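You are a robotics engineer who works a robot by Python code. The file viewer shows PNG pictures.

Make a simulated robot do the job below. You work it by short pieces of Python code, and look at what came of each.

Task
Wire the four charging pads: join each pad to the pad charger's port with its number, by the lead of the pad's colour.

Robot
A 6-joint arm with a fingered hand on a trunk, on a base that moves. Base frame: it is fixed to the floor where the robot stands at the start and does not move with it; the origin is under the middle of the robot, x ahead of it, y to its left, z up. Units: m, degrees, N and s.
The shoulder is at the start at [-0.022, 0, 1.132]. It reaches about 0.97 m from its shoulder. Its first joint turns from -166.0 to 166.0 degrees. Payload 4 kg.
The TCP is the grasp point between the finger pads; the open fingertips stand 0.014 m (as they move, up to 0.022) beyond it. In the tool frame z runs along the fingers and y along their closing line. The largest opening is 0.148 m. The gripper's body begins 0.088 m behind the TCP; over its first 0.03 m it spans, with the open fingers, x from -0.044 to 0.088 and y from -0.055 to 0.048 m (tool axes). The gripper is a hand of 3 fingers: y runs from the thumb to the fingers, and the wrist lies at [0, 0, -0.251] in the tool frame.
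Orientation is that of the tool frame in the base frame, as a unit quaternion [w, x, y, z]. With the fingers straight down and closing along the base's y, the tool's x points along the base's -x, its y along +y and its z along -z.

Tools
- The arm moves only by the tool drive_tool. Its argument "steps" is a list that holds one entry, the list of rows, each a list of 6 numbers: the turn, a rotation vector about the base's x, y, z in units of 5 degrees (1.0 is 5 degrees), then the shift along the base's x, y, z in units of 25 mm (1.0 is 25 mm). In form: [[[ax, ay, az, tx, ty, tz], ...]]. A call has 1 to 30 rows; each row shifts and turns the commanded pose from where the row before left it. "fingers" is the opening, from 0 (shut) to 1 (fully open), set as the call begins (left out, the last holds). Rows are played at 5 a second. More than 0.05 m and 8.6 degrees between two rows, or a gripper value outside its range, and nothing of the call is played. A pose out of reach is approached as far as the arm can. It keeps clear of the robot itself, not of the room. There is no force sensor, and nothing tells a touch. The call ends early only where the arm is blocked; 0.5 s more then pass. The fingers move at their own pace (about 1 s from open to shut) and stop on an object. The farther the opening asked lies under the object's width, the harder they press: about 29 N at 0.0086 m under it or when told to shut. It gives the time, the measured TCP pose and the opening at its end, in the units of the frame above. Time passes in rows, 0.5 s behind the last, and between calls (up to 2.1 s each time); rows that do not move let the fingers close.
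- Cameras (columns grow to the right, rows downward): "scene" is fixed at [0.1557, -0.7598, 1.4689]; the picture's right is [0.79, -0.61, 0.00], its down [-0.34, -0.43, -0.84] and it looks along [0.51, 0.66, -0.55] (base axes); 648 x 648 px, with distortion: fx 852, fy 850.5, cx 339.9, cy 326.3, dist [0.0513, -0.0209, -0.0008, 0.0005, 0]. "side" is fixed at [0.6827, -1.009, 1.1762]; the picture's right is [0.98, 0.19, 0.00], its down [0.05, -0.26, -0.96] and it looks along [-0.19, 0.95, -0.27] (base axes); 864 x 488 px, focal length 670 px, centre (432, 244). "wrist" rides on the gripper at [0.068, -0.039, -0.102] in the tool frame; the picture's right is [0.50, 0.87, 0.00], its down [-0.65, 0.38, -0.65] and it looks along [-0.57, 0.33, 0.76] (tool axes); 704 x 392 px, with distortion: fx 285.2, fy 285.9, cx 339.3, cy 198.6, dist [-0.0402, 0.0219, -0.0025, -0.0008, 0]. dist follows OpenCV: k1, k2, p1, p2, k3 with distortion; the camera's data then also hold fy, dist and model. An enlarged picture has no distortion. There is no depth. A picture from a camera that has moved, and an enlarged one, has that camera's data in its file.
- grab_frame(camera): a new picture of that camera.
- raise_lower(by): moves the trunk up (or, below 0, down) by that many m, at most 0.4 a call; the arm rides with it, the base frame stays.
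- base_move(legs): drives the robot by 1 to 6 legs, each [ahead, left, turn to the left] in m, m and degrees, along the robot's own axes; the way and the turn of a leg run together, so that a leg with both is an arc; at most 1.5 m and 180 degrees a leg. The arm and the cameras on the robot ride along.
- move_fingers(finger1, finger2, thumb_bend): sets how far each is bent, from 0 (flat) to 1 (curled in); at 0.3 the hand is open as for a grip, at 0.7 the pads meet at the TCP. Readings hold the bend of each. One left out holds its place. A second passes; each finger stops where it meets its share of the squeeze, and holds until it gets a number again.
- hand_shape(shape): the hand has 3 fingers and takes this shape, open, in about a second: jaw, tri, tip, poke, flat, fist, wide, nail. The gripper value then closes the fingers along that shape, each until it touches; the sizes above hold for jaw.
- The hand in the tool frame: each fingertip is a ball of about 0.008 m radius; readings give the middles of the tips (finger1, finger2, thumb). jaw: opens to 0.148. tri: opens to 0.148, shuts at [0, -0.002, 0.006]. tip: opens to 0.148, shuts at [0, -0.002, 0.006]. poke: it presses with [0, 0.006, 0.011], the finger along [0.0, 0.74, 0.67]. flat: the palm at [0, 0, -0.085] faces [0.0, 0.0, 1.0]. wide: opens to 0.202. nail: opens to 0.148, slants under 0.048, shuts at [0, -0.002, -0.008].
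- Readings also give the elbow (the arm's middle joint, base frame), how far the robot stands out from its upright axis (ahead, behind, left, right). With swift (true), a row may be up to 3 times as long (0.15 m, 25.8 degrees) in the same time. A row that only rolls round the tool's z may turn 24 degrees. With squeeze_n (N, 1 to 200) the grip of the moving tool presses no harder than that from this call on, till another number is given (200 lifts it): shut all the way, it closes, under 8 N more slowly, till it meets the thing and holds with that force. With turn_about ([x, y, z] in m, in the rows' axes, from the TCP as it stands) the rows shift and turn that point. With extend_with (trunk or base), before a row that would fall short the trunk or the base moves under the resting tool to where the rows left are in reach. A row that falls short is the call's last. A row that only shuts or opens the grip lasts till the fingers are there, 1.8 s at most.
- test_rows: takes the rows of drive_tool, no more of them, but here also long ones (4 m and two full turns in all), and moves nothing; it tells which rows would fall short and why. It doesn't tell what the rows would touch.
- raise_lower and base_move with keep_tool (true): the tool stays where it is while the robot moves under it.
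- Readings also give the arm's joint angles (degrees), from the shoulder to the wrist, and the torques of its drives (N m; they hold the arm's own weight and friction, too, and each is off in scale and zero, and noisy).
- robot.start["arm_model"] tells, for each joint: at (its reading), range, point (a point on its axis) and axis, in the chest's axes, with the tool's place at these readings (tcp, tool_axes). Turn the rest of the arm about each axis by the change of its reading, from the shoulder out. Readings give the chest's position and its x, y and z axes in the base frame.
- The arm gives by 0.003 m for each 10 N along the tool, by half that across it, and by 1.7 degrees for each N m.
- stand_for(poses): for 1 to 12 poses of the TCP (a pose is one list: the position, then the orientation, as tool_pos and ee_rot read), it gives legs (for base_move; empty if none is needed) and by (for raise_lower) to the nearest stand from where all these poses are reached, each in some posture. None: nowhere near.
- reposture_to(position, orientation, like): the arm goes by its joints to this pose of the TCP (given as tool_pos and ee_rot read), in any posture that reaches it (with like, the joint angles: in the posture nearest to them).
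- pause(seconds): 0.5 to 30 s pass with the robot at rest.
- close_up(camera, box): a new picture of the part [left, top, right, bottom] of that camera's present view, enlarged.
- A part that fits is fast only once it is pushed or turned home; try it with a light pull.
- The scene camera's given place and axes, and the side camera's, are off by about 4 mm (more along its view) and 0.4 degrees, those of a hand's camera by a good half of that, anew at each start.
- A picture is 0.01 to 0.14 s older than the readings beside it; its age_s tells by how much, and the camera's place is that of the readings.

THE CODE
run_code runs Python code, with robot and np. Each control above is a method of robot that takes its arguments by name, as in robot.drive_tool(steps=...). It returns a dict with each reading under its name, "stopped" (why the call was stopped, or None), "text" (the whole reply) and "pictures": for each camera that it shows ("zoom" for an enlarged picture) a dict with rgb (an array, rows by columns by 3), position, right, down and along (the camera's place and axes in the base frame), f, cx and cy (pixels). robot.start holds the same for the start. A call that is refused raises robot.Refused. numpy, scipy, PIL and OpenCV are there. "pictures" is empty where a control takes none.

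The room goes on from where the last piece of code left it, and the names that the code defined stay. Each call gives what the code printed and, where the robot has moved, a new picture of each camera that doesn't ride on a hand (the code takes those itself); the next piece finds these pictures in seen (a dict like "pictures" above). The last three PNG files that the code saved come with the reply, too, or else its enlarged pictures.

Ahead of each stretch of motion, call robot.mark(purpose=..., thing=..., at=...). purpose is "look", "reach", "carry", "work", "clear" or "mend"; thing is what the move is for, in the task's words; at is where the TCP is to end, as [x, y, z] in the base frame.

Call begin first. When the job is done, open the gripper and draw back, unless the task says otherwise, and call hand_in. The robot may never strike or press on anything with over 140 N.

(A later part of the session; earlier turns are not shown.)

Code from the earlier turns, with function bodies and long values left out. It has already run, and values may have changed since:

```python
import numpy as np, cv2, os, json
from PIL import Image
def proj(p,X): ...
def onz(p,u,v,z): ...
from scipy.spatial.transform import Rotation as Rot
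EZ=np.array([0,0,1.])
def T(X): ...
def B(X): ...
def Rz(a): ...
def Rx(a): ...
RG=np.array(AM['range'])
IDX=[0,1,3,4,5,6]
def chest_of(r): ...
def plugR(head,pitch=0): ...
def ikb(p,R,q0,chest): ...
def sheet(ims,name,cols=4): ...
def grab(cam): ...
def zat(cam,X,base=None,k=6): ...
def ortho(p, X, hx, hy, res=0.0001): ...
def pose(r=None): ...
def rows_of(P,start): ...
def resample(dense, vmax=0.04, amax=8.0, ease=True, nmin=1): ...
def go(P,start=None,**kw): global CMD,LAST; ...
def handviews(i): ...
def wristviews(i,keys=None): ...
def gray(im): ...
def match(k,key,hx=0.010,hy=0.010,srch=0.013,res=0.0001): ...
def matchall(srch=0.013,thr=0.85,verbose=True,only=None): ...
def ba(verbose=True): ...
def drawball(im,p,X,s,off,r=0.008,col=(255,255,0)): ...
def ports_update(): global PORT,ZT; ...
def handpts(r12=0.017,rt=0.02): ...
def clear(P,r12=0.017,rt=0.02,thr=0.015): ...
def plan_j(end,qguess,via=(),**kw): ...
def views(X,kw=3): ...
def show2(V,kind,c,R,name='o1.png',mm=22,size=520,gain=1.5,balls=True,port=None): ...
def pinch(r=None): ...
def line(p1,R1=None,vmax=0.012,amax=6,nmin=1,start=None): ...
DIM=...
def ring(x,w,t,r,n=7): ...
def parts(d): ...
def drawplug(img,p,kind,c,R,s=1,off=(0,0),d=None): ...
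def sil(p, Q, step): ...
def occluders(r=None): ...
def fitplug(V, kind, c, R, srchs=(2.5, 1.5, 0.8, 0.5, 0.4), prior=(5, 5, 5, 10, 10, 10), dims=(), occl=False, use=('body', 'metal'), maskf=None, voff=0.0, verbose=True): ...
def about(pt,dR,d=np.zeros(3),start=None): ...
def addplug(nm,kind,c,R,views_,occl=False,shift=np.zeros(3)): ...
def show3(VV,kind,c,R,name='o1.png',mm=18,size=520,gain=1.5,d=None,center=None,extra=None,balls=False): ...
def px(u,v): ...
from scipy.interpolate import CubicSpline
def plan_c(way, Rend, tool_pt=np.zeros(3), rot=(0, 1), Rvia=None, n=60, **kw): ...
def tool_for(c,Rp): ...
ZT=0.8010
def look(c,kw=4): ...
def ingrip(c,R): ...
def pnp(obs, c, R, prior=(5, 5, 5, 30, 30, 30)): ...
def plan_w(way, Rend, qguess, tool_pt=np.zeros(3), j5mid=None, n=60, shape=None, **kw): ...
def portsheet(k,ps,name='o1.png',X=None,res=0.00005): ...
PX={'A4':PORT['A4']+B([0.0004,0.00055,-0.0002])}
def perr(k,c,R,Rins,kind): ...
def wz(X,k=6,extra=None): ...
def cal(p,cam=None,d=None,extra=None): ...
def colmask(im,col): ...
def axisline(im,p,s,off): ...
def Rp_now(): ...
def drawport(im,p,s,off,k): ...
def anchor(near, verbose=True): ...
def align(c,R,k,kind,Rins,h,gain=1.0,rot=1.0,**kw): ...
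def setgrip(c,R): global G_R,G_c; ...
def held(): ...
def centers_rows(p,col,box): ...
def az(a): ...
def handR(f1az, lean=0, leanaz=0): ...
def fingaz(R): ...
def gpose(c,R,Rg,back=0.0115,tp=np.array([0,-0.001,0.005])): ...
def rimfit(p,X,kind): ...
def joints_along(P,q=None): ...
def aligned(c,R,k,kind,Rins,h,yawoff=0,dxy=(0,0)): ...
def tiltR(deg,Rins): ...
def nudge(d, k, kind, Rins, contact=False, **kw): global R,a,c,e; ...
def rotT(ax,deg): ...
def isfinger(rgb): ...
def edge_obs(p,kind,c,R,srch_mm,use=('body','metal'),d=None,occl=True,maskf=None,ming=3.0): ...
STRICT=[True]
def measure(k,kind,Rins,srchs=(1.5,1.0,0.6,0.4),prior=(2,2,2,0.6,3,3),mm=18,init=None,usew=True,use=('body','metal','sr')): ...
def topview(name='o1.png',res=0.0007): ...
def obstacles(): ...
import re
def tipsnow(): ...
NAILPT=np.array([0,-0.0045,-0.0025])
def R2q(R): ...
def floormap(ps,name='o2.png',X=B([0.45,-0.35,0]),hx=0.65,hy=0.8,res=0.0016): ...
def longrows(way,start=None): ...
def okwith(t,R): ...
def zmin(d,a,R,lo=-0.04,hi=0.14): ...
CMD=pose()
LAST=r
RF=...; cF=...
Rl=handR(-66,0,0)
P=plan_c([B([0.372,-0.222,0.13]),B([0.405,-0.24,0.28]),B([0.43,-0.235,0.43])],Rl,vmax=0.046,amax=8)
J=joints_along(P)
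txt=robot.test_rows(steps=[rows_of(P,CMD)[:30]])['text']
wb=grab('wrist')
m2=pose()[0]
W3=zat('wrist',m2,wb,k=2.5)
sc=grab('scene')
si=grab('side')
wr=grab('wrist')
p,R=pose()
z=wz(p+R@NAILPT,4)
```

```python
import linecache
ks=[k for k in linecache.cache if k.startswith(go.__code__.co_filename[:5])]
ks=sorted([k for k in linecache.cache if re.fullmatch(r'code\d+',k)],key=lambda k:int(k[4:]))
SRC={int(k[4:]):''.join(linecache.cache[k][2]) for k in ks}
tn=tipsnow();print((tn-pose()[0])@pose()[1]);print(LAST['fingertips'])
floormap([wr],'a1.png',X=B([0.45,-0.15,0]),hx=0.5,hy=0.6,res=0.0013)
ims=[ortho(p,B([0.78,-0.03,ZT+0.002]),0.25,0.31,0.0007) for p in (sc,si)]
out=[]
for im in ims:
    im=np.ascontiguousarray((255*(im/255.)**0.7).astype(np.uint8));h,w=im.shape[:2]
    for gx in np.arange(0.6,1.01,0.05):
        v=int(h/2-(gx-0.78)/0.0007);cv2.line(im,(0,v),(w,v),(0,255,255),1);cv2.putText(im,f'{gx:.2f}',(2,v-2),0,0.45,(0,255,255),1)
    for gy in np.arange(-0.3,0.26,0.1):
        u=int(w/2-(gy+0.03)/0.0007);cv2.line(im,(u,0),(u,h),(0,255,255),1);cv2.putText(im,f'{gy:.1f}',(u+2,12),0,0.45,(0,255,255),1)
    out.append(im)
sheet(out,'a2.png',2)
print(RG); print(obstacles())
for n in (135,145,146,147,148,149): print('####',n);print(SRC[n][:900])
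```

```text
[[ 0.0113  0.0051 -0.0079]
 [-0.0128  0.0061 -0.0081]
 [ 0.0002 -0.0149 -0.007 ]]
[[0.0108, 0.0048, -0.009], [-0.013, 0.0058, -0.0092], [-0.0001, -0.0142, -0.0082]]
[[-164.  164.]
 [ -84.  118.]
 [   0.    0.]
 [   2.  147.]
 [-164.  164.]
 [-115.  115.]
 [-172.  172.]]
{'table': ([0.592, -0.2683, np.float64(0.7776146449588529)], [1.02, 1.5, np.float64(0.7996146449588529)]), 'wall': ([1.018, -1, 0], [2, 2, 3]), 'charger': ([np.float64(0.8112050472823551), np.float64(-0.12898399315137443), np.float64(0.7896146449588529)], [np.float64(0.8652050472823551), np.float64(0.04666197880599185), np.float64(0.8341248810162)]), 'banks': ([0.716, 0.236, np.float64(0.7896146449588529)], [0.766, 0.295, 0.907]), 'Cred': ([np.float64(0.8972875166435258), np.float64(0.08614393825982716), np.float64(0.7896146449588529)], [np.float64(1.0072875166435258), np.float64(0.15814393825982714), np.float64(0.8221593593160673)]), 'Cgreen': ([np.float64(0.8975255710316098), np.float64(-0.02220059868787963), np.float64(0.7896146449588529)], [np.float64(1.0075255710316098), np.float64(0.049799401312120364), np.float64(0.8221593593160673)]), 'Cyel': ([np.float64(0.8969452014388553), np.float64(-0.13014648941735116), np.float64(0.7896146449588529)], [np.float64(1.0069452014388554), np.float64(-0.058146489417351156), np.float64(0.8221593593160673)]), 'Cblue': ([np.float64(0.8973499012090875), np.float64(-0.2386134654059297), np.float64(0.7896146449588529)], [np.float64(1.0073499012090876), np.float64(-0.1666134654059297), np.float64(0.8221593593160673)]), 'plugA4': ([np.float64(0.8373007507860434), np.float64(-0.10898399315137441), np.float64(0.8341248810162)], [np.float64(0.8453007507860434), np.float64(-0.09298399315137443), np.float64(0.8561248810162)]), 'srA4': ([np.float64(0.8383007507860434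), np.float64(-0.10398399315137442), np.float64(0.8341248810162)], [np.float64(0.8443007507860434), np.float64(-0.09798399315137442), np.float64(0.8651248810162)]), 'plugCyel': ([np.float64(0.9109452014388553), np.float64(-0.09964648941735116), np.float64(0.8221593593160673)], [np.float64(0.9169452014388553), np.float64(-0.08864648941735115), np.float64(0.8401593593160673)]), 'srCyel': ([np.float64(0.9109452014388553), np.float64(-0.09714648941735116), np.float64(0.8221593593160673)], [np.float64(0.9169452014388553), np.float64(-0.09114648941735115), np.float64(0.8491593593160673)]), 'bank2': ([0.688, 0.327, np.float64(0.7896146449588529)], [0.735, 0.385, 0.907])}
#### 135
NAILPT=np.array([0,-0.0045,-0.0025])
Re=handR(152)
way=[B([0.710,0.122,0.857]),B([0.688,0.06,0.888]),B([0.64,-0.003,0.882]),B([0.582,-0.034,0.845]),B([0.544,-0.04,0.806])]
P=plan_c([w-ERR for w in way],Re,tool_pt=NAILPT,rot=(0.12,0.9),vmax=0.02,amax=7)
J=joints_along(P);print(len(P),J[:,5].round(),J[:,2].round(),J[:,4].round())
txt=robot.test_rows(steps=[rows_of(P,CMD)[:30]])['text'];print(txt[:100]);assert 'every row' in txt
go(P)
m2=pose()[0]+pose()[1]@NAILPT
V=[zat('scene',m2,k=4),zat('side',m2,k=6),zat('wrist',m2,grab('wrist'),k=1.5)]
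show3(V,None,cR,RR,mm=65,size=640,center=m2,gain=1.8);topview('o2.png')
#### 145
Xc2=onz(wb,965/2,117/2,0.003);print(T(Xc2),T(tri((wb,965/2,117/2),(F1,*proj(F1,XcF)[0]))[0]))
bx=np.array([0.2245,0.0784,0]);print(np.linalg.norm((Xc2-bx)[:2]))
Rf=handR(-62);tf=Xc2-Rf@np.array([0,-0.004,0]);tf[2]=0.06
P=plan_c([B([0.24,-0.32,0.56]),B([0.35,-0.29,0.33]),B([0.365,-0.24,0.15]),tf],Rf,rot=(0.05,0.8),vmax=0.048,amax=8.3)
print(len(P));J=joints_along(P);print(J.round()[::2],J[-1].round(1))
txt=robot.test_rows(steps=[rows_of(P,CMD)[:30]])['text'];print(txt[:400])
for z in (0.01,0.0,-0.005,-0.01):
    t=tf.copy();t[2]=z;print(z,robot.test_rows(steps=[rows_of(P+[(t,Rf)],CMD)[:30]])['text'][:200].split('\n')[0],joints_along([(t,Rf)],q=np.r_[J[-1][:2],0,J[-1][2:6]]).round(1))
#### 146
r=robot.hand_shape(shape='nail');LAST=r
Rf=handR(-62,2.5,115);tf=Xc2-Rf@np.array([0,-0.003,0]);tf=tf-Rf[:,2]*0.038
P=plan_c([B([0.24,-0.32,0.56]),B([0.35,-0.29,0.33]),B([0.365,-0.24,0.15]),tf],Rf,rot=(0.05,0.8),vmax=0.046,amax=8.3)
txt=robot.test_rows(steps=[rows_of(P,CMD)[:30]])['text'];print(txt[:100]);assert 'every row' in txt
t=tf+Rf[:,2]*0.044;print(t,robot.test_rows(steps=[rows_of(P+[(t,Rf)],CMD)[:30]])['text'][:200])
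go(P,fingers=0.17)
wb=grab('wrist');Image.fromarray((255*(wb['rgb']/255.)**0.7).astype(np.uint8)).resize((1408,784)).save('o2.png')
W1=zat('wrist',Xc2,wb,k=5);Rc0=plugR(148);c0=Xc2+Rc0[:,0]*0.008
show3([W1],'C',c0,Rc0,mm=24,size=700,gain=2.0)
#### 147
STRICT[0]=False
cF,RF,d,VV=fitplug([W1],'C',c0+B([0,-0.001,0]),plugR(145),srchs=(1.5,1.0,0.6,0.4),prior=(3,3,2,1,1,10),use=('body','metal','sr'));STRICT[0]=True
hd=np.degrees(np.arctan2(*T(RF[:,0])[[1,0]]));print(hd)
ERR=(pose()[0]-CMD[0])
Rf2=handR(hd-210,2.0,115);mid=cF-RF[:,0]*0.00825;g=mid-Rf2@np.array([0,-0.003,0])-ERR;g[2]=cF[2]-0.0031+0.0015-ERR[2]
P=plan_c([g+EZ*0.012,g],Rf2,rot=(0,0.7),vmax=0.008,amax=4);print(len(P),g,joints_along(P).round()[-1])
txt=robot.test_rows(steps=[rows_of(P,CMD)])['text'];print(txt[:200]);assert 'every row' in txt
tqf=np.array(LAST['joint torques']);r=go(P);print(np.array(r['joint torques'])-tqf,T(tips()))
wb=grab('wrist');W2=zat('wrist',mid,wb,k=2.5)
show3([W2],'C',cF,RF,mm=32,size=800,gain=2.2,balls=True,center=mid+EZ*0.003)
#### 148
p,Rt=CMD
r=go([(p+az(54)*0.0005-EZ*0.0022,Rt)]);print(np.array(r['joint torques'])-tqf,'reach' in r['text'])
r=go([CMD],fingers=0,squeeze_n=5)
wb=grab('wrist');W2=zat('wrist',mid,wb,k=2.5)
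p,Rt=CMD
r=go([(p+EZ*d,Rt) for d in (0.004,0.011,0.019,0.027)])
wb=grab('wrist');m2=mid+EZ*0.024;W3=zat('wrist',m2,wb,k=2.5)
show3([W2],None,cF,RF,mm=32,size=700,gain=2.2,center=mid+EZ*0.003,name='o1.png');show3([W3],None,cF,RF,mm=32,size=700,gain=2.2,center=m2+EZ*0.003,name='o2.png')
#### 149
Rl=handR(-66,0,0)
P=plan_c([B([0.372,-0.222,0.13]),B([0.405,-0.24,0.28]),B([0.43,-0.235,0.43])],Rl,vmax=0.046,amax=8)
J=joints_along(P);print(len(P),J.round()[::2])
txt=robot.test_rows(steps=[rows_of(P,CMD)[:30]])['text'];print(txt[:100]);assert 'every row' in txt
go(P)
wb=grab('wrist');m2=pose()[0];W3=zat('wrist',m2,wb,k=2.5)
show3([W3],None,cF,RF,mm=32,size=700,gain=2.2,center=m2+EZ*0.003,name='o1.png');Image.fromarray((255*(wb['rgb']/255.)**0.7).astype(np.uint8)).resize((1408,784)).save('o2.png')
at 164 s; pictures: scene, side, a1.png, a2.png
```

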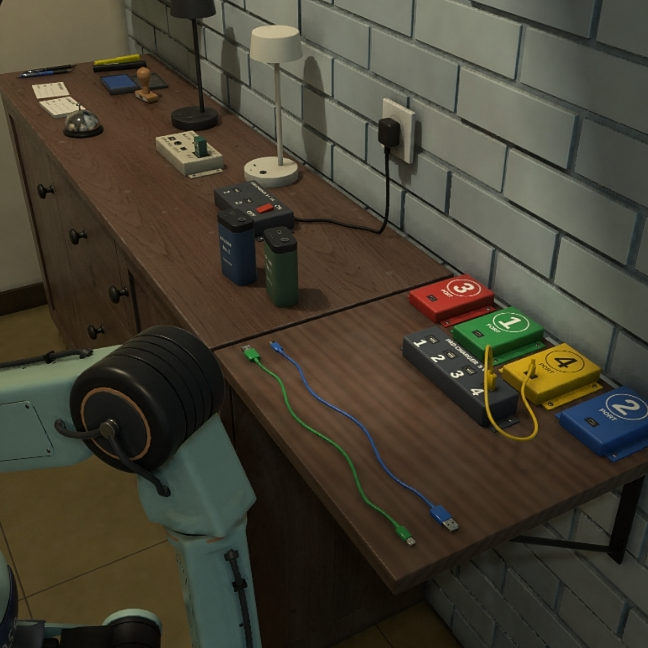

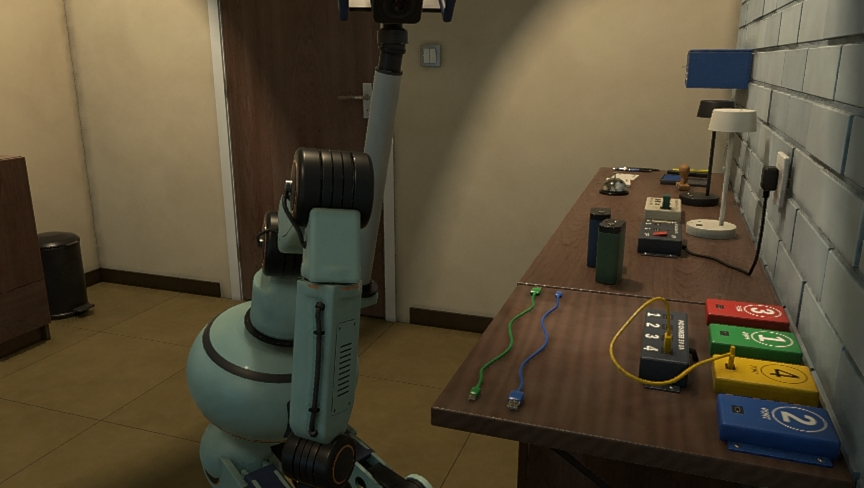

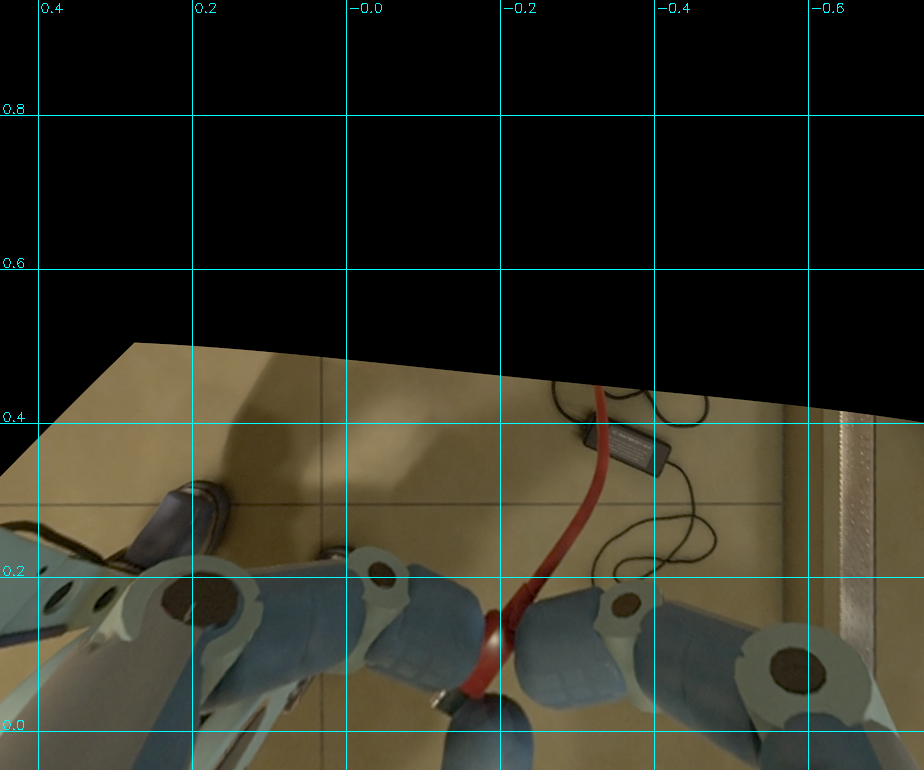

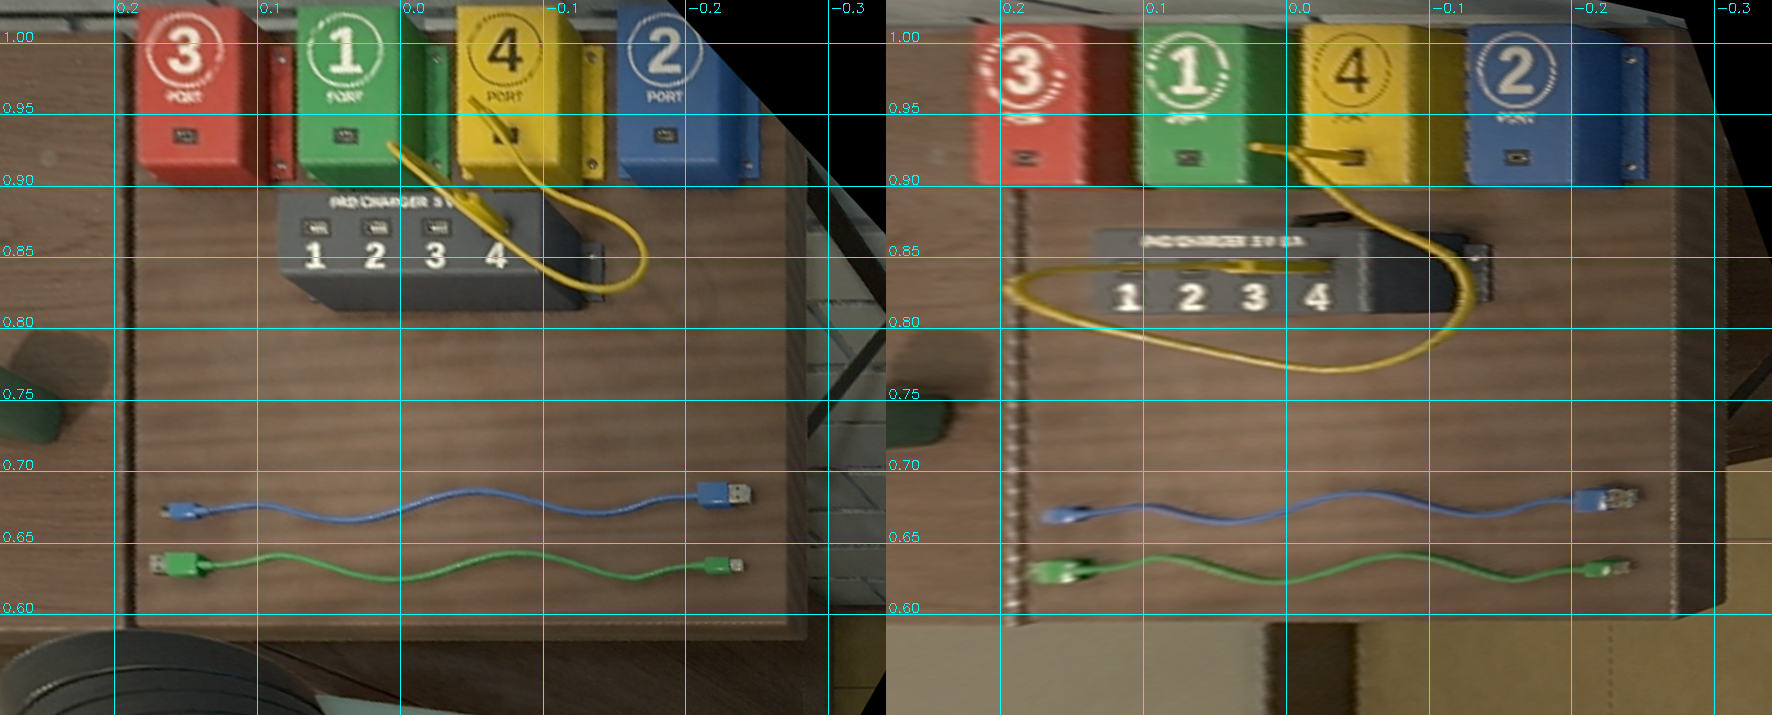

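```python
b1=B([0.32,0.08,0]);b0=np.array([0.2245,0.0783,0]);h0=-33.1
pe=B([0.755,-0.345,0.82]);Re=handR(-95)
pp=b0+Rz(h0)@(pe-b1);Rp=Rz(h0)@Re;print(pp,T(pp))
P=plan_c([CMD[0]*0.6+pp*0.4+EZ*0.03,pp],Rp,rot=(0.25,1),vmax=0.036,amax=7)
J=joints_along(P);print(len(P));print(J.round()[::2],J[-1].round())
txt=robot.test_rows(steps=[rows_of(P,CMD)[:30]])['text'];print(txt[:100]);assert 'every row' in txt
assert np.abs(np.diff(J[:,:6],axis=0)).max()<16
robot.mark(purpose='mend',thing='red lead: bring it back up to the shelf',at=list(map(float,pe+EZ*0.23)))
go(P)
if LAST['width']>0.009:
    r=robot.raise_lower(by=0.23);LAST=r;print(r['text'])
    if LAST['width']>0.009:
        th=np.radians(-h0);leg=Rz(-h0/2).T@Rz(h0).T@(b1-b0)/(np.sin(th/2)/(th/2))
        r=robot.base_move(legs=[[float(leg[0]),float(leg[1]),-h0]]);LAST=r;print(r['text'])
CMD=pose();print(T(CMD[0]),fingaz(CMD[1]) if callable(fingaz) else '')
```

```text
[ 0.2703 -0.5281  0.82  ] [ 0.3433 -0.4839  0.82  ]
15
[[ 31.  44. 114.  38.  12.  34.   0.]
 [ 35.  37. 114.  25.  19.  43.   0.]
 [ 39.  31. 111.  19.  28.  53.   0.]
 [ 43.  27. 105.  16.  38.  65.   0.]
 [ 47.  26.  97.  14.  48.  76.   0.]
 [ 51.  26.  87.  13.  58.  87.   0.]
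 [ 54.  29.  74.  12.  69.  97.   0.]
 [ 57.  33.  61.  12.  78. 105.   0.]] [ 57.  33.  61.  12.  78. 105.   0.]
every row is in reach
fingertips at the last pose, as now bent (base frame): [[0.263, -0.538, 0.826]
t 167.1 T [ 0.3439 -0.484   0.819 ] err mm [ 0.6 -0.1 -1. ] deg [-0.08  0.24 -0.23] w 0.0 [0.74, 0.74, 0.64] [[0.0055, 0.003, -0.0076], [-0.0066, 0.004, -0.0074], [0.0003, -0.0071, -0.0074]] [56.3, 32.7, 0.0, 61.7, 11.7, 77.8, 105.3]
[ 0.3439 -0.484   0.819 ] [-128, 112, -8]
at 167 s; pictures: scene, side
```

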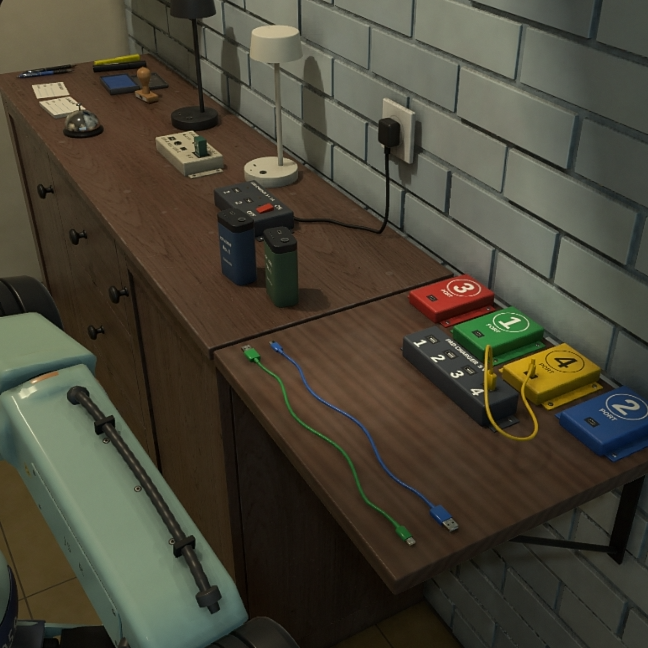

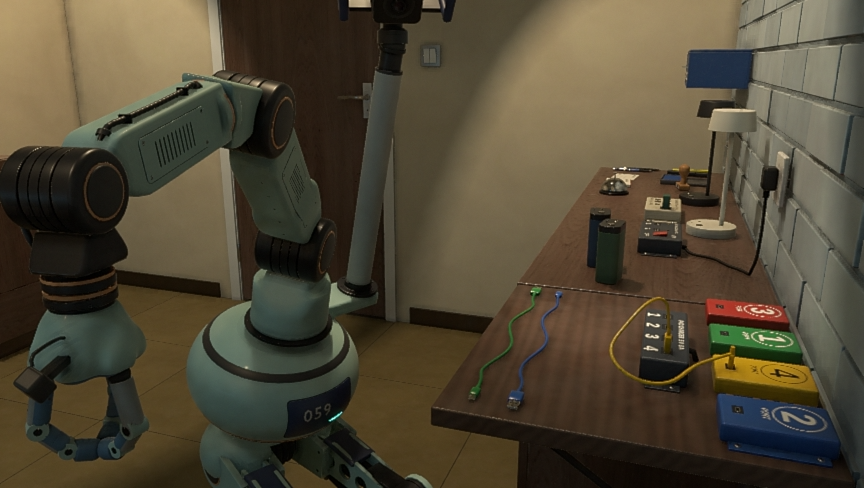

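```python
wr=grab('wrist');Image.fromarray((255*(wr['rgb']/255.)**0.7).astype(np.uint8)).resize((1408,784)).save('a1.png')
floormap([wr],'a2.png',X=B([0.3,-0.3,0]),hx=0.6,hy=0.7,res=0.0015)
```

```text
at 169 s; pictures: a1.png, a2.png
```

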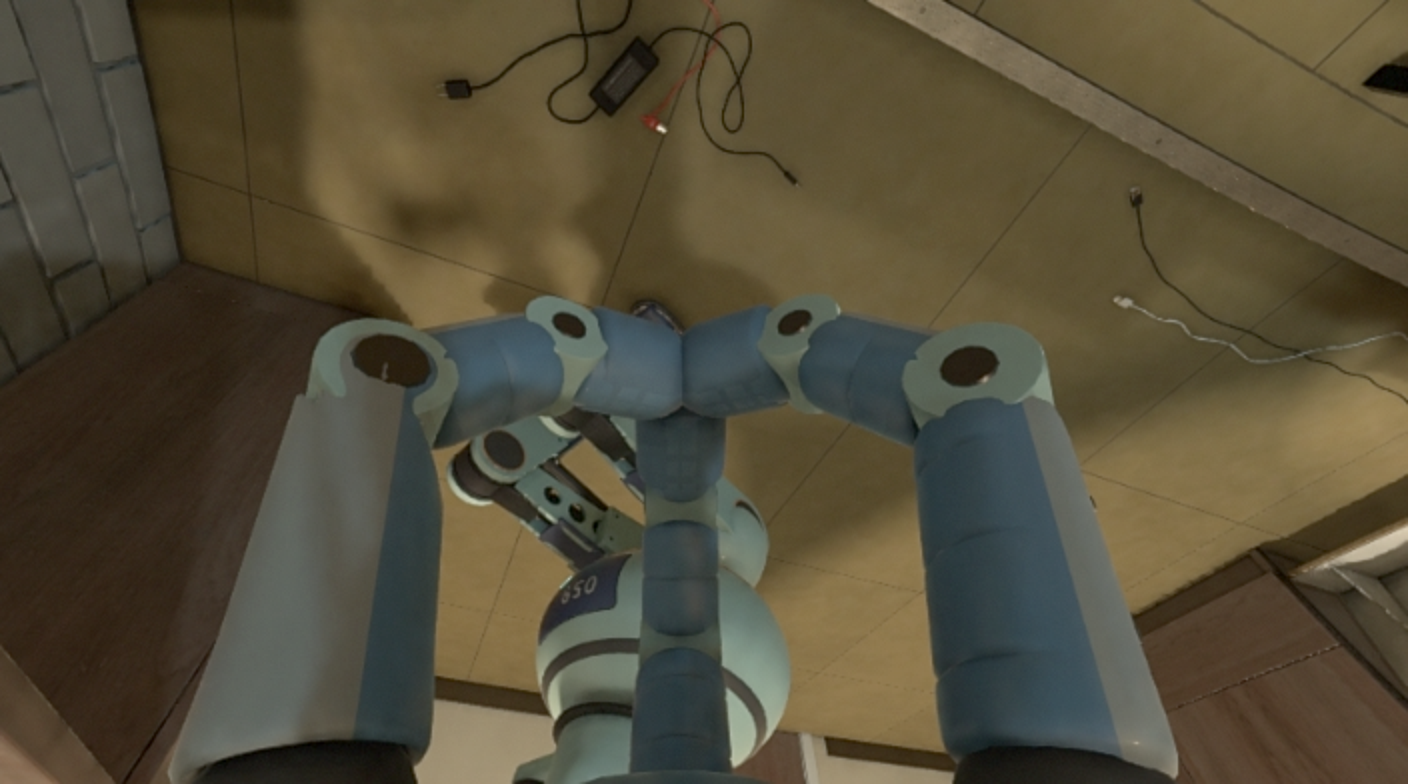

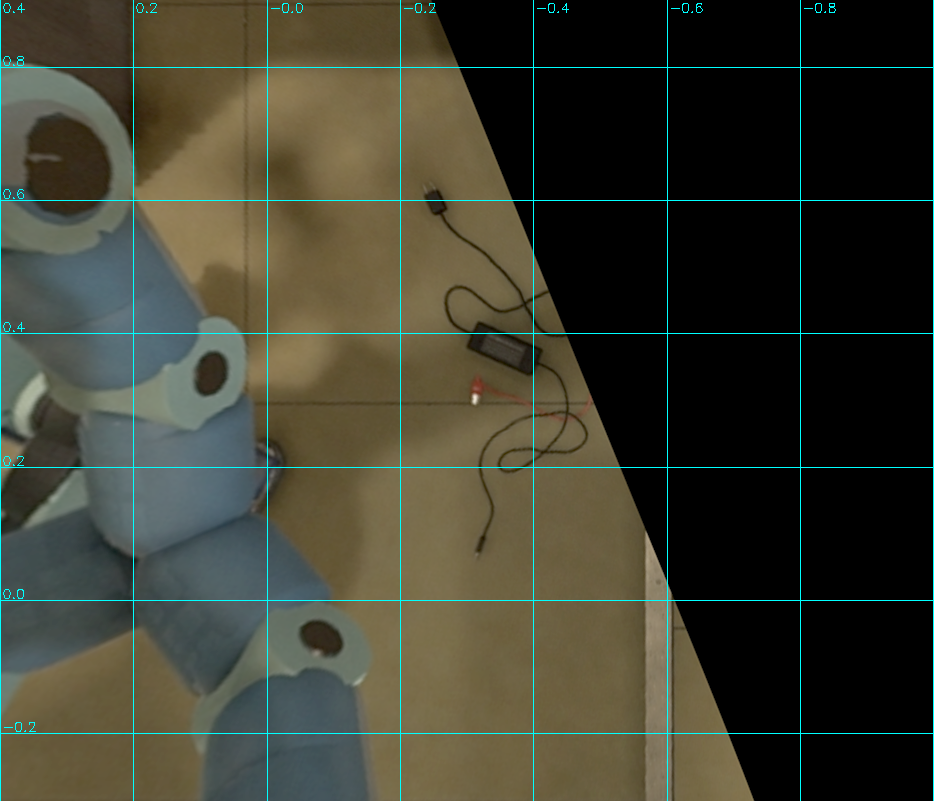

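```python
XaF=onz(wr,654/2,124/2,0.004);print(T(XaF))
z1=zat('wrist',XaF,wr,k=6);z2=zat('wrist',B([0.28,-0.40,0.003]),wr,k=4)
show3([z1],None,XaF,np.eye(3),mm=50,size=700,gain=1.8,center=XaF,name='a1.png')
Image.fromarray((255*(z2['rgb']/255.)**0.7).astype(np.uint8)).resize((1408,784)).save('a2.png')
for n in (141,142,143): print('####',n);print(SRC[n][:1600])
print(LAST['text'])
```

```text
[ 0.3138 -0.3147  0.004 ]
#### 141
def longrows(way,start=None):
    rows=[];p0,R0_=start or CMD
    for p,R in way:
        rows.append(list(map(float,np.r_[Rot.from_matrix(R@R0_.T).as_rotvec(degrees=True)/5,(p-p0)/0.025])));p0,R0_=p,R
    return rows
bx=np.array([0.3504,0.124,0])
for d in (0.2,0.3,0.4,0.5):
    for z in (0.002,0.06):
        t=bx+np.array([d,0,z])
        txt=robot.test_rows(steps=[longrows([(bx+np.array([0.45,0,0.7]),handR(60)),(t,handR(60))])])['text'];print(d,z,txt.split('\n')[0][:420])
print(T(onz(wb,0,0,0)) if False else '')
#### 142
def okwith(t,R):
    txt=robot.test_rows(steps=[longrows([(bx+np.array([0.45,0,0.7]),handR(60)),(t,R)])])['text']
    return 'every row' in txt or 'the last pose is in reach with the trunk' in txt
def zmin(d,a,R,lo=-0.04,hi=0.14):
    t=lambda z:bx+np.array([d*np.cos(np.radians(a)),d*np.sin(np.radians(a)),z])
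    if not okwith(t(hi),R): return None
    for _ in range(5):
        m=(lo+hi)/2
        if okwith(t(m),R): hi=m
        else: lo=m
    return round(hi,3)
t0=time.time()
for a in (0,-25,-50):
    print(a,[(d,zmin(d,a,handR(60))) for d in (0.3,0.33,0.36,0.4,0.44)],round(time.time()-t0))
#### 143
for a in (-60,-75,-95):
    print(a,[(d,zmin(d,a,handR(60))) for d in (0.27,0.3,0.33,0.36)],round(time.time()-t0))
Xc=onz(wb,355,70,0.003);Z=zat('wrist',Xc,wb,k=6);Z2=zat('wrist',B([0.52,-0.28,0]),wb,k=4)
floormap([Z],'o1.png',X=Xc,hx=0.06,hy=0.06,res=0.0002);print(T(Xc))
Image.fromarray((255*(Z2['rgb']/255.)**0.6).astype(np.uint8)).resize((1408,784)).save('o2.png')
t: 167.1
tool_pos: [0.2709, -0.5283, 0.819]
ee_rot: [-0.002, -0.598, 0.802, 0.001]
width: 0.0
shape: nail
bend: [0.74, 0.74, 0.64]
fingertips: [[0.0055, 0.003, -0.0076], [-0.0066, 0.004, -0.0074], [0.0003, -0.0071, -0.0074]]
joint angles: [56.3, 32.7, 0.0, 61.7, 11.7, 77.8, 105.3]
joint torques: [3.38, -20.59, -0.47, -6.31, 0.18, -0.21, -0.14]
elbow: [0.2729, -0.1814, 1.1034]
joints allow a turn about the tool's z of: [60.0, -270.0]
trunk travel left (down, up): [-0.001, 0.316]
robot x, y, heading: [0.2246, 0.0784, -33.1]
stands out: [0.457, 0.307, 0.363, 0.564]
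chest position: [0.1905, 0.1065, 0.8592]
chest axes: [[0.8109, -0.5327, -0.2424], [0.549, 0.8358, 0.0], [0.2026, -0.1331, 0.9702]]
at 169 s; pictures: a1.png, a2.png
```

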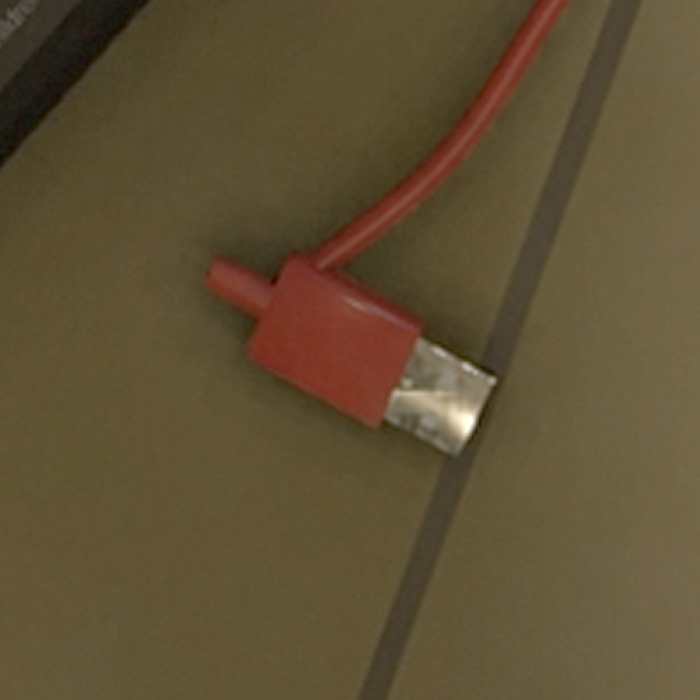

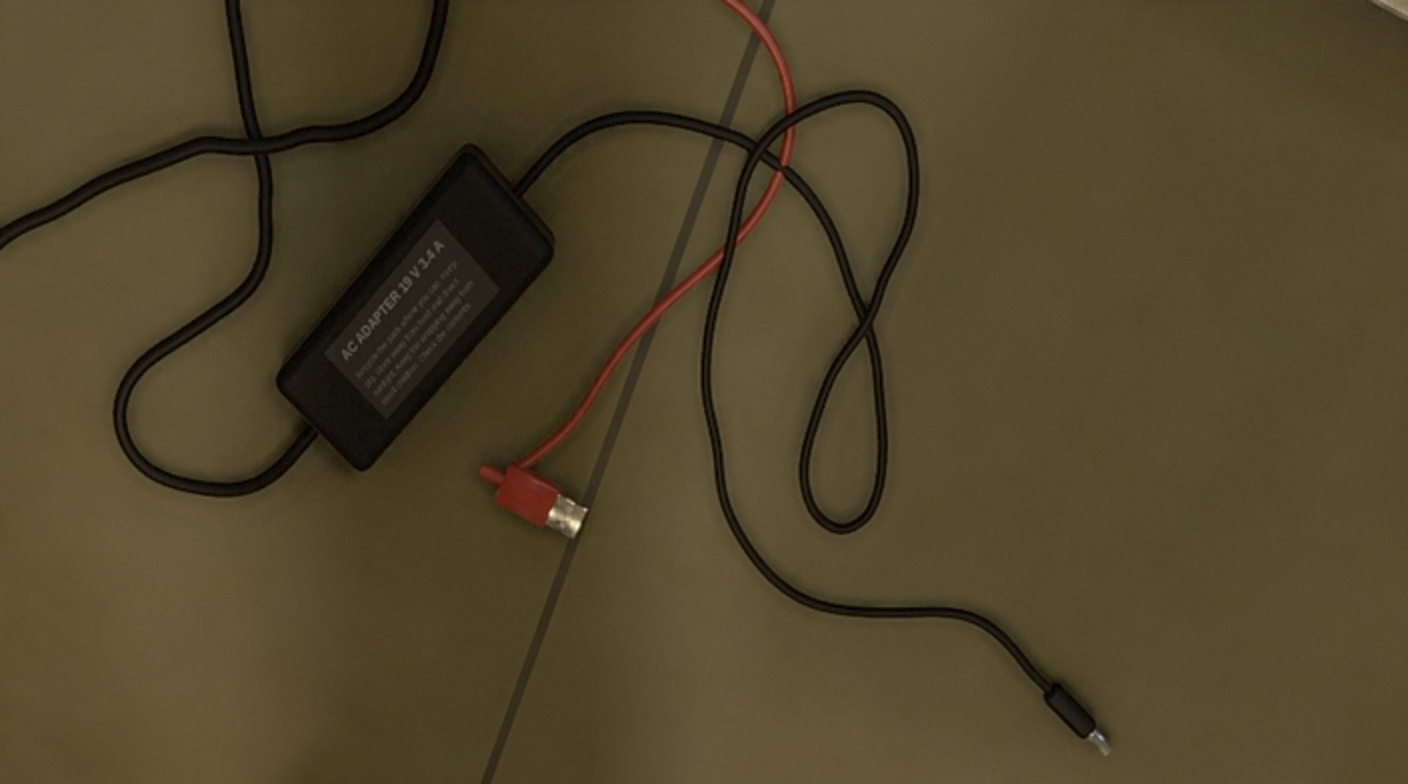

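```python
STRICT[0]=False
c0=onz(z1,*proj(z1,XaF)[0],0.0038)
Rc0=plugR(173);c0=px(399,375)
c0=onz(*c0,0.0076);c0[2]=0.0038
cF,RF,d,VV=fitplug([z1],'A',c0,Rc0,srchs=(2,1.5,1.0,0.6,0.4),prior=(3,3,0.5,1,1,10),use=('body','metal','sr'));STRICT[0]=True
show3([z1],'A',cF,RF,mm=30,size=600,gain=1.8,name='a1.png')
mid=cF-RF[:,0]*0.0105;hd=np.degrees(np.arctan2(*T(RF[:,0])[[1,0]]));print(T(mid),hd)
b0=np.array([0.2246,0.0784,0]);h0=-33.1
def emu(way,b1,h1):
    D=Rz(h0-h1);W=[(b0+D@(p-b1),D@R) for p,R in way]
    return robot.test_rows(steps=[longrows(W)])['text'].split('\n')[0]
for bear in (-35,-45,-55,-65,-75):
  for dist in (0.31,0.33,0.35):
    hT=-90-bear;b1=mid-az(-90)*dist;b1[2]=0;h1=hT-8.25
    Rf=handR(hd-210);res=[]
    for z in (0.004,0.0,-0.004,-0.008):
        t=mid.copy();t[2]=z
        res.append('every row' in emu([(t+EZ*0.7-az(90)*0.1,Rf),(t+EZ*0.3-az(90)*0.06,Rf),(t+EZ*0.08,Rf),(t,Rf)],b1,h1))
    print(bear,dist,res)
```

```text
fit [ 0.3063 -0.3142  0.0039] fwd [-0.994  0.106 -0.016] left [-0.104 -0.991 -0.08 ] n [252] sd [0.05 0.11 0.43 0.59 0.56 0.12] {} voff []
[ 0.3167 -0.3153  0.004 ] 173.91330035543203
-35 0.31 [False, False, False, False]
-35 0.33 [True, True, True, True]
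-35 0.35 [True, True, True, False]
-45 0.31 [False, False, False, False]
-45 0.33 [True, True, True, False]
-45 0.35 [True, True, False, False]
-55 0.31 [False, False, False, False]
-55 0.33 [True, True, False, False]
-55 0.35 [True, False, False, False]
-65 0.31 [False, False, False, False]
-65 0.33 [True, False, False, False]
-65 0.35 [False, False, False, False]
-75 0.31 [False, False, False, False]
-75 0.33 [False, False, False, False]
-75 0.35 [False, False, False, False]
at 169 s; pictures: scene, side, a1.png
```

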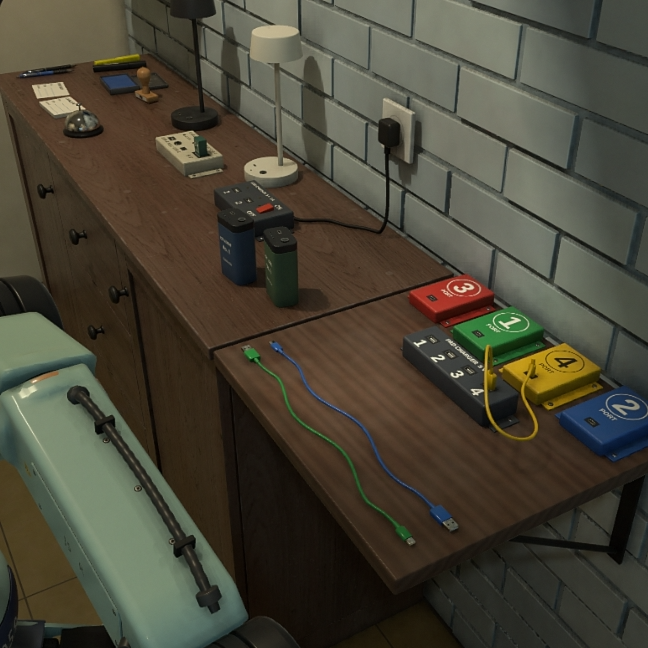

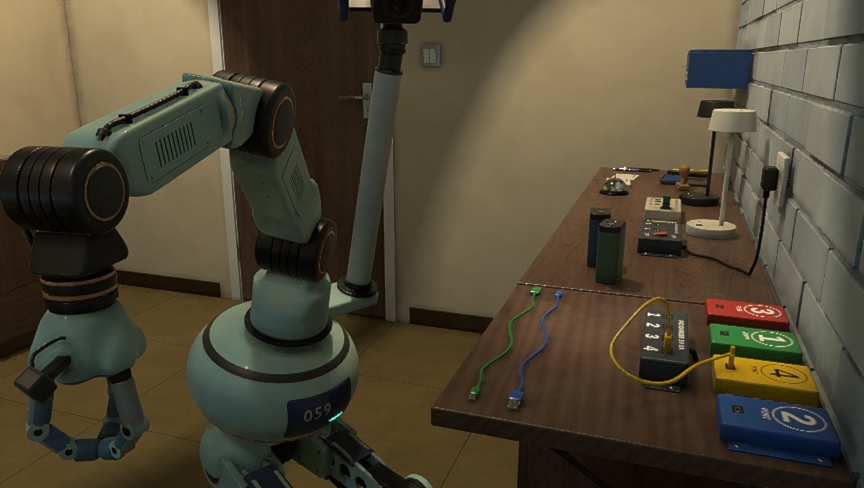

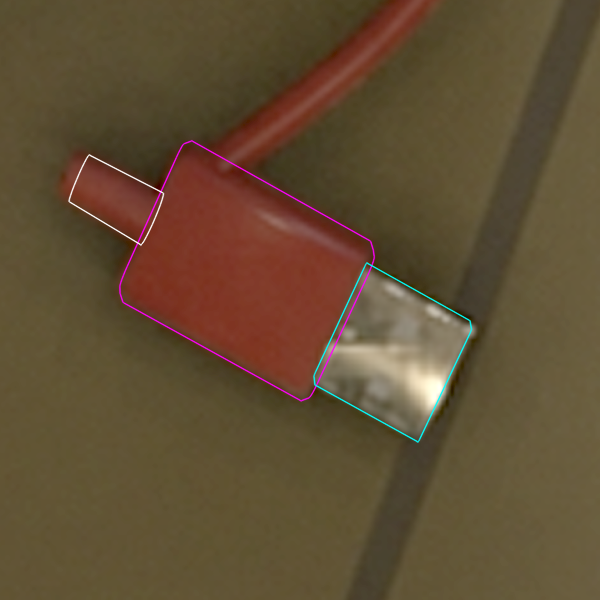

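```python
def chest_emu(b1,h1):
    cp,cR_=chest_of(LAST);D=Rz(h1-h0);return b1+D@(cp-b0),D@cR_
for phi,bear in ((-90,-42),(-82,-42),(-75,-42)):
    hT=phi-bear;b1=mid-az(phi)*0.336;b1[2]=0;h1=hT-8.25;ch=chest_emu(b1,h1)
    print('stand',T(b1),hT,'shoulder',T(ch[0]))
    v0=(B([0.5,-0.35,0.9]),handR(-30))
    for nm,t in (('top',(B([0.74,0.12,1.21]),handR(-30,35,180))),('top2',(B([0.74,0.05,1.19]),handR(-30,30,180))),('lane',(B([0.74,-0.1,1.0]),handR(-30,20,180))),('rel',(B([0.735,-0.29,0.805]),handR(-30,30,190))),('Cred',(PX['Cred']+EZ*0.02,handR(90))),('A1',(PX['A1']+EZ*0.02,handR(90))),('Cblue',(PX['Cblue']+EZ*0.02,handR(90)))):
        q,e=ikb(*t,[0,40,0,70,0,60,60],ch)
        print('  ',nm,q[IDX].round(),round(e,3),emu([v0,(B([0.6,-0.2,1.05]),handR(-30,10,180)),t],b1,h1)[:230])
```

```text
stand [0.3167 0.0207 0.    ] -48 shoulder [0.291  0.0567 0.8592]
   top [-93.  -8.  69. -36.  90. 122.] 0.0 would fall short: row 3 (row 3: the arm would meet the robot's body; short by 0.193 m and 12.0 degrees; the last pose is in reach with the trunk moved by 0.2 m; with extend_with the robot looks for a place from which the rows are 
   top2 [-78. -11.  70. -26.  89. 110.] 0.0 would fall short: row 3 (row 3: the arm would meet the robot's body; short by 0.116 m and 7.0 degrees; the last pose is in reach with the trunk moved by 0.15 m; with extend_with the robot looks for a place from which the rows are 
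   lane [-36. -15.  97.  -4.  66.  77.] 0.0 every row is in reach
   rel [  1.   5. 107.  38.  44.  15.] 0.0 every row is in reach
   Cred [-62.  32.  62. -13.  80. -15.] 0.0 every row is in reach
   A1 [-53.  16.  83. -12.  73. -23.] 0.0 every row is in reach
   Cblue [-30.  35.  46.  -7.  87. -48.] 0.0 every row is in reach
stand [0.27   0.0175 0.    ] -40 shoulder [0.2395 0.0495 0.8592]
   top [-79.  -3.  60. -33.  88. 116.] 0.0 would fall short: row 3 (row 3: the arm would meet the robot's body; short by 0.142 m and 9.0 degrees; the last pose is in reach with the trunk moved by 0.15 m; with extend_with the robot looks for a place from which the rows are 
   top2 [-65.  -5.  61. -23.  88. 105.] 0.0 would fall short: row 3 (row 3: the arm would meet the robot's body; short by 0.057 m and 4.0 degrees; the last pose is in reach with the trunk moved by 0.1 m; with extend_with the robot looks for a place from which the rows are i
   lane [-29.  -8.  90.  -2.  67.  77.] 0.0 every row is in reach
   rel [  5.   9. 101.  38.  44.  21.] 0.0 every row is in reach
   Cred [-53.  42.  40. -11.  89. -18.] 0.0 every row is in reach
   A1 [-44.  22.  70. -10.  77. -25.] 0.0 every row is in reach
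   Cblue [-23.  52.  12.  -6. 102. -49.] 0.008 would fall short: row 3 (row 3: the arm is stretched; short by 0.021 m and 6.0 degrees; the last pose is in reach with the trunk moved by 0.15 m; with extend_with the robot looks for a place from which the rows are in reach)
stand [0.2298 0.0093 0.    ] -33 shoulder [0.1956 0.0373 0.8592]
   top [-68.   3.  50. -30.  89. 112.] 0.0 would fall short: row 3 (row 3: the arm would meet the robot's body; short by 0.084 m and 5.0 degrees; the last pose is in reach with the trunk moved by 0.1 m; with extend_with the robot looks for a place from which the rows are i
   top2 [-55.   1.  52. -20.  90. 102.] 0.0 every row is in reach
   lane [-23.  -3.  82.  -1.  68.  78.] 0.0 every row is in reach
   rel [ 8. 12. 95. 37. 44. 26.] 0.0 every row is in reach
   Cred [-46.  55.  12. -10. 101. -21.] 0.014 would fall short: row 3 (row 3: the arm is stretched; short by 0.033 m and 8.0 degrees; the last pose is in reach with the trunk moved by 0.2 m; with extend_with the robot looks for a place from which the rows are in reach)
   A1 [-37.  29.  56.  -9.  83. -26.] 0.0 every row is in reach
   Cblue [-17.  52.  12.  -4.  98. -47.] 0.035 would fall short: row 3 (row 3: the arm is stretched; short by 0.078 m and 25.0 degrees; no clear posture reaches the last pose from here; it does with the base 0.1 m ahead and 0.0 to the left and the trunk moved by 0.15; it does
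at 169 s; pictures: scene, side
```

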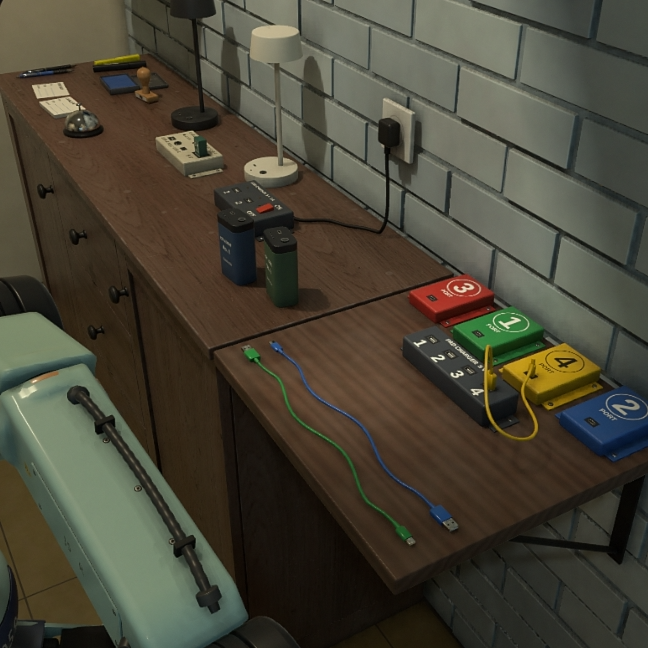

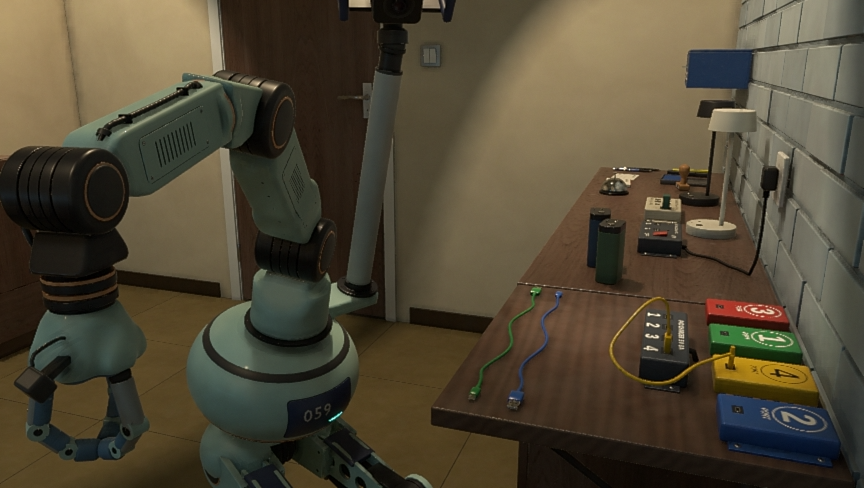

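```python
phi,bear=-90,-41;hT=phi-bear;b1=mid-az(phi)*0.336;b1[2]=0;h1=hT-8.25;ch=chest_emu(b1,h1)
D=Rz(h0-h1);tocur=lambda p,R:(b0+D@(p-b1),D@R)
Rf=handR(hd-210)
def dense_way(W,n=80,pw=0.7):
    from scipy.spatial.transform import RotationSpline
    Pp=np.array([w[0] for w in W]);st=[max(np.linalg.norm(b[0]-a[0]),0.28*Rot.from_matrix(b[1]@a[1].T).magnitude()) for a,b in zip(W[:-1],W[1:])]
    d=np.r_[0,np.cumsum(np.array(st)**pw)];d/=d[-1];cs=CubicSpline(d,Pp,bc_type='natural');rs=RotationSpline(d,Rot.from_matrix(np.array([w[1] for w in W])))
    return [(cs(s),rs(s).as_matrix()) for s in np.linspace(0,1,n)]
t=mid.copy();t[2]=0.03
W=[(t,Rf),(t+B([0.01,-0.012,0.16]),Rf),(B([0.37,-0.35,0.42]),Rf),(B([0.47,-0.35,0.80]),handR(-34,3,150)),(B([0.58,-0.31,1.10]),handR(-32,15,170)),(B([0.69,-0.13,1.215]),handR(-30,30,-130)),(B([0.74,0.11,1.20]),handR(-30,40,-105))]
P=resample(dense_way(W),vmax=0.046,amax=8);print(len(P))
q=np.array([40,90,0,60,150,30,-100.]);q,e=ikb(t,Rf,[40,95,0,60,170,30,-130],ch);print(q.round(),e)
for qq in ([40,95,0,60,-10,-30,50],):
    q,e=ikb(t,Rf,qq,ch);print(q.round(),e)
    for p_,R_ in P[::2]+P[-1:]:
        q,e=ikb(p_,R_,q,ch);print(T(p_).round(2),q[IDX].round(),round(e,3))
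pre=[(t+EZ*0.4-az(90)*0.03,Rf),(t+EZ*0.15,Rf)]
print(emu(pre+W,b1,h1)[:400])
```

```text
37
[ 29. 110.   0.  57.  79.   7. -60.] 4.921841519521126e-10
[  29.  110.    0.   57. -101.   -7.  120.] 8.013007843357908e-10
[ 0.32 -0.32  0.05] [ 30. 106.  62. -84.  -7. 102.] 0.0
[ 0.32 -0.32  0.14] [ 31.  91.  84. -46. -10.  63.] 0.0
[ 0.33 -0.33  0.23] [ 31.  77.  99. -41. -11.  58.] 0.0
[ 0.35 -0.34  0.31] [ 31.  63. 110. -51.  -9.  68.] 0.0
[ 0.37 -0.35  0.4 ] [ 30.  49. 118. -92.  -7. 110.] 0.0
[ 0.39 -0.35  0.49] [  29.   36.  123. -144.  -11.  164.] 0.0
[ 0.41 -0.35  0.58] [  27.   22.  125. -162.  -22.  183.] 0.0
[ 0.43 -0.35  0.66] [  25.   10.  123. -168.  -34.  191.] 0.0
[ 0.46 -0.35  0.75] [  24.    1.  119. -171.  -47.  196.] 0.0
[ 0.48 -0.35  0.84] [  22.   -6.  112. -171.  -58.  199.] 0.0
[ 0.51 -0.35  0.92] [  21.  -10.  102. -170.  -69.  201.] 0.0
[ 0.54 -0.34  1.01] [  18.  -12.   90. -168.  -79.  205.] 0.0
[ 0.57 -0.32  1.09] [  15.  -10.   75. -166.  -92.  211.] 0.0
[ 0.61 -0.27  1.15] [   8.   -6.   59. -161. -105.  221.] 0.0
[ 0.66 -0.2   1.19] [  -1.   -1.   45. -154. -116.  235.] 0.0
[ 0.69 -0.13  1.22] [ -14.    1.   40. -149. -119.  251.] 0.0
[ 0.72 -0.04  1.22] [ -30.   -0.   45. -150. -114.  264.] 0.0
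[0.73 0.05 1.21] [ -45.   -1.   52. -153. -107.  275.] 0.0
[0.74 0.11 1.2 ] [ -54.   -1.   57. -153. -101.  281.] 0.0
[0.74 0.11 1.2 ] [ -54.   -1.   57. -153. -101.  281.] 0.0
would fall short: row 8 (row 8: joint 5 at its end (1 is at the shoulder); short by 0.048 m and 5.0 degrees; another posture of the arm reaches the last pose; with extend_with the robot looks for a place from which the rows are in reach)
at 169 s; pictures: scene, side
```

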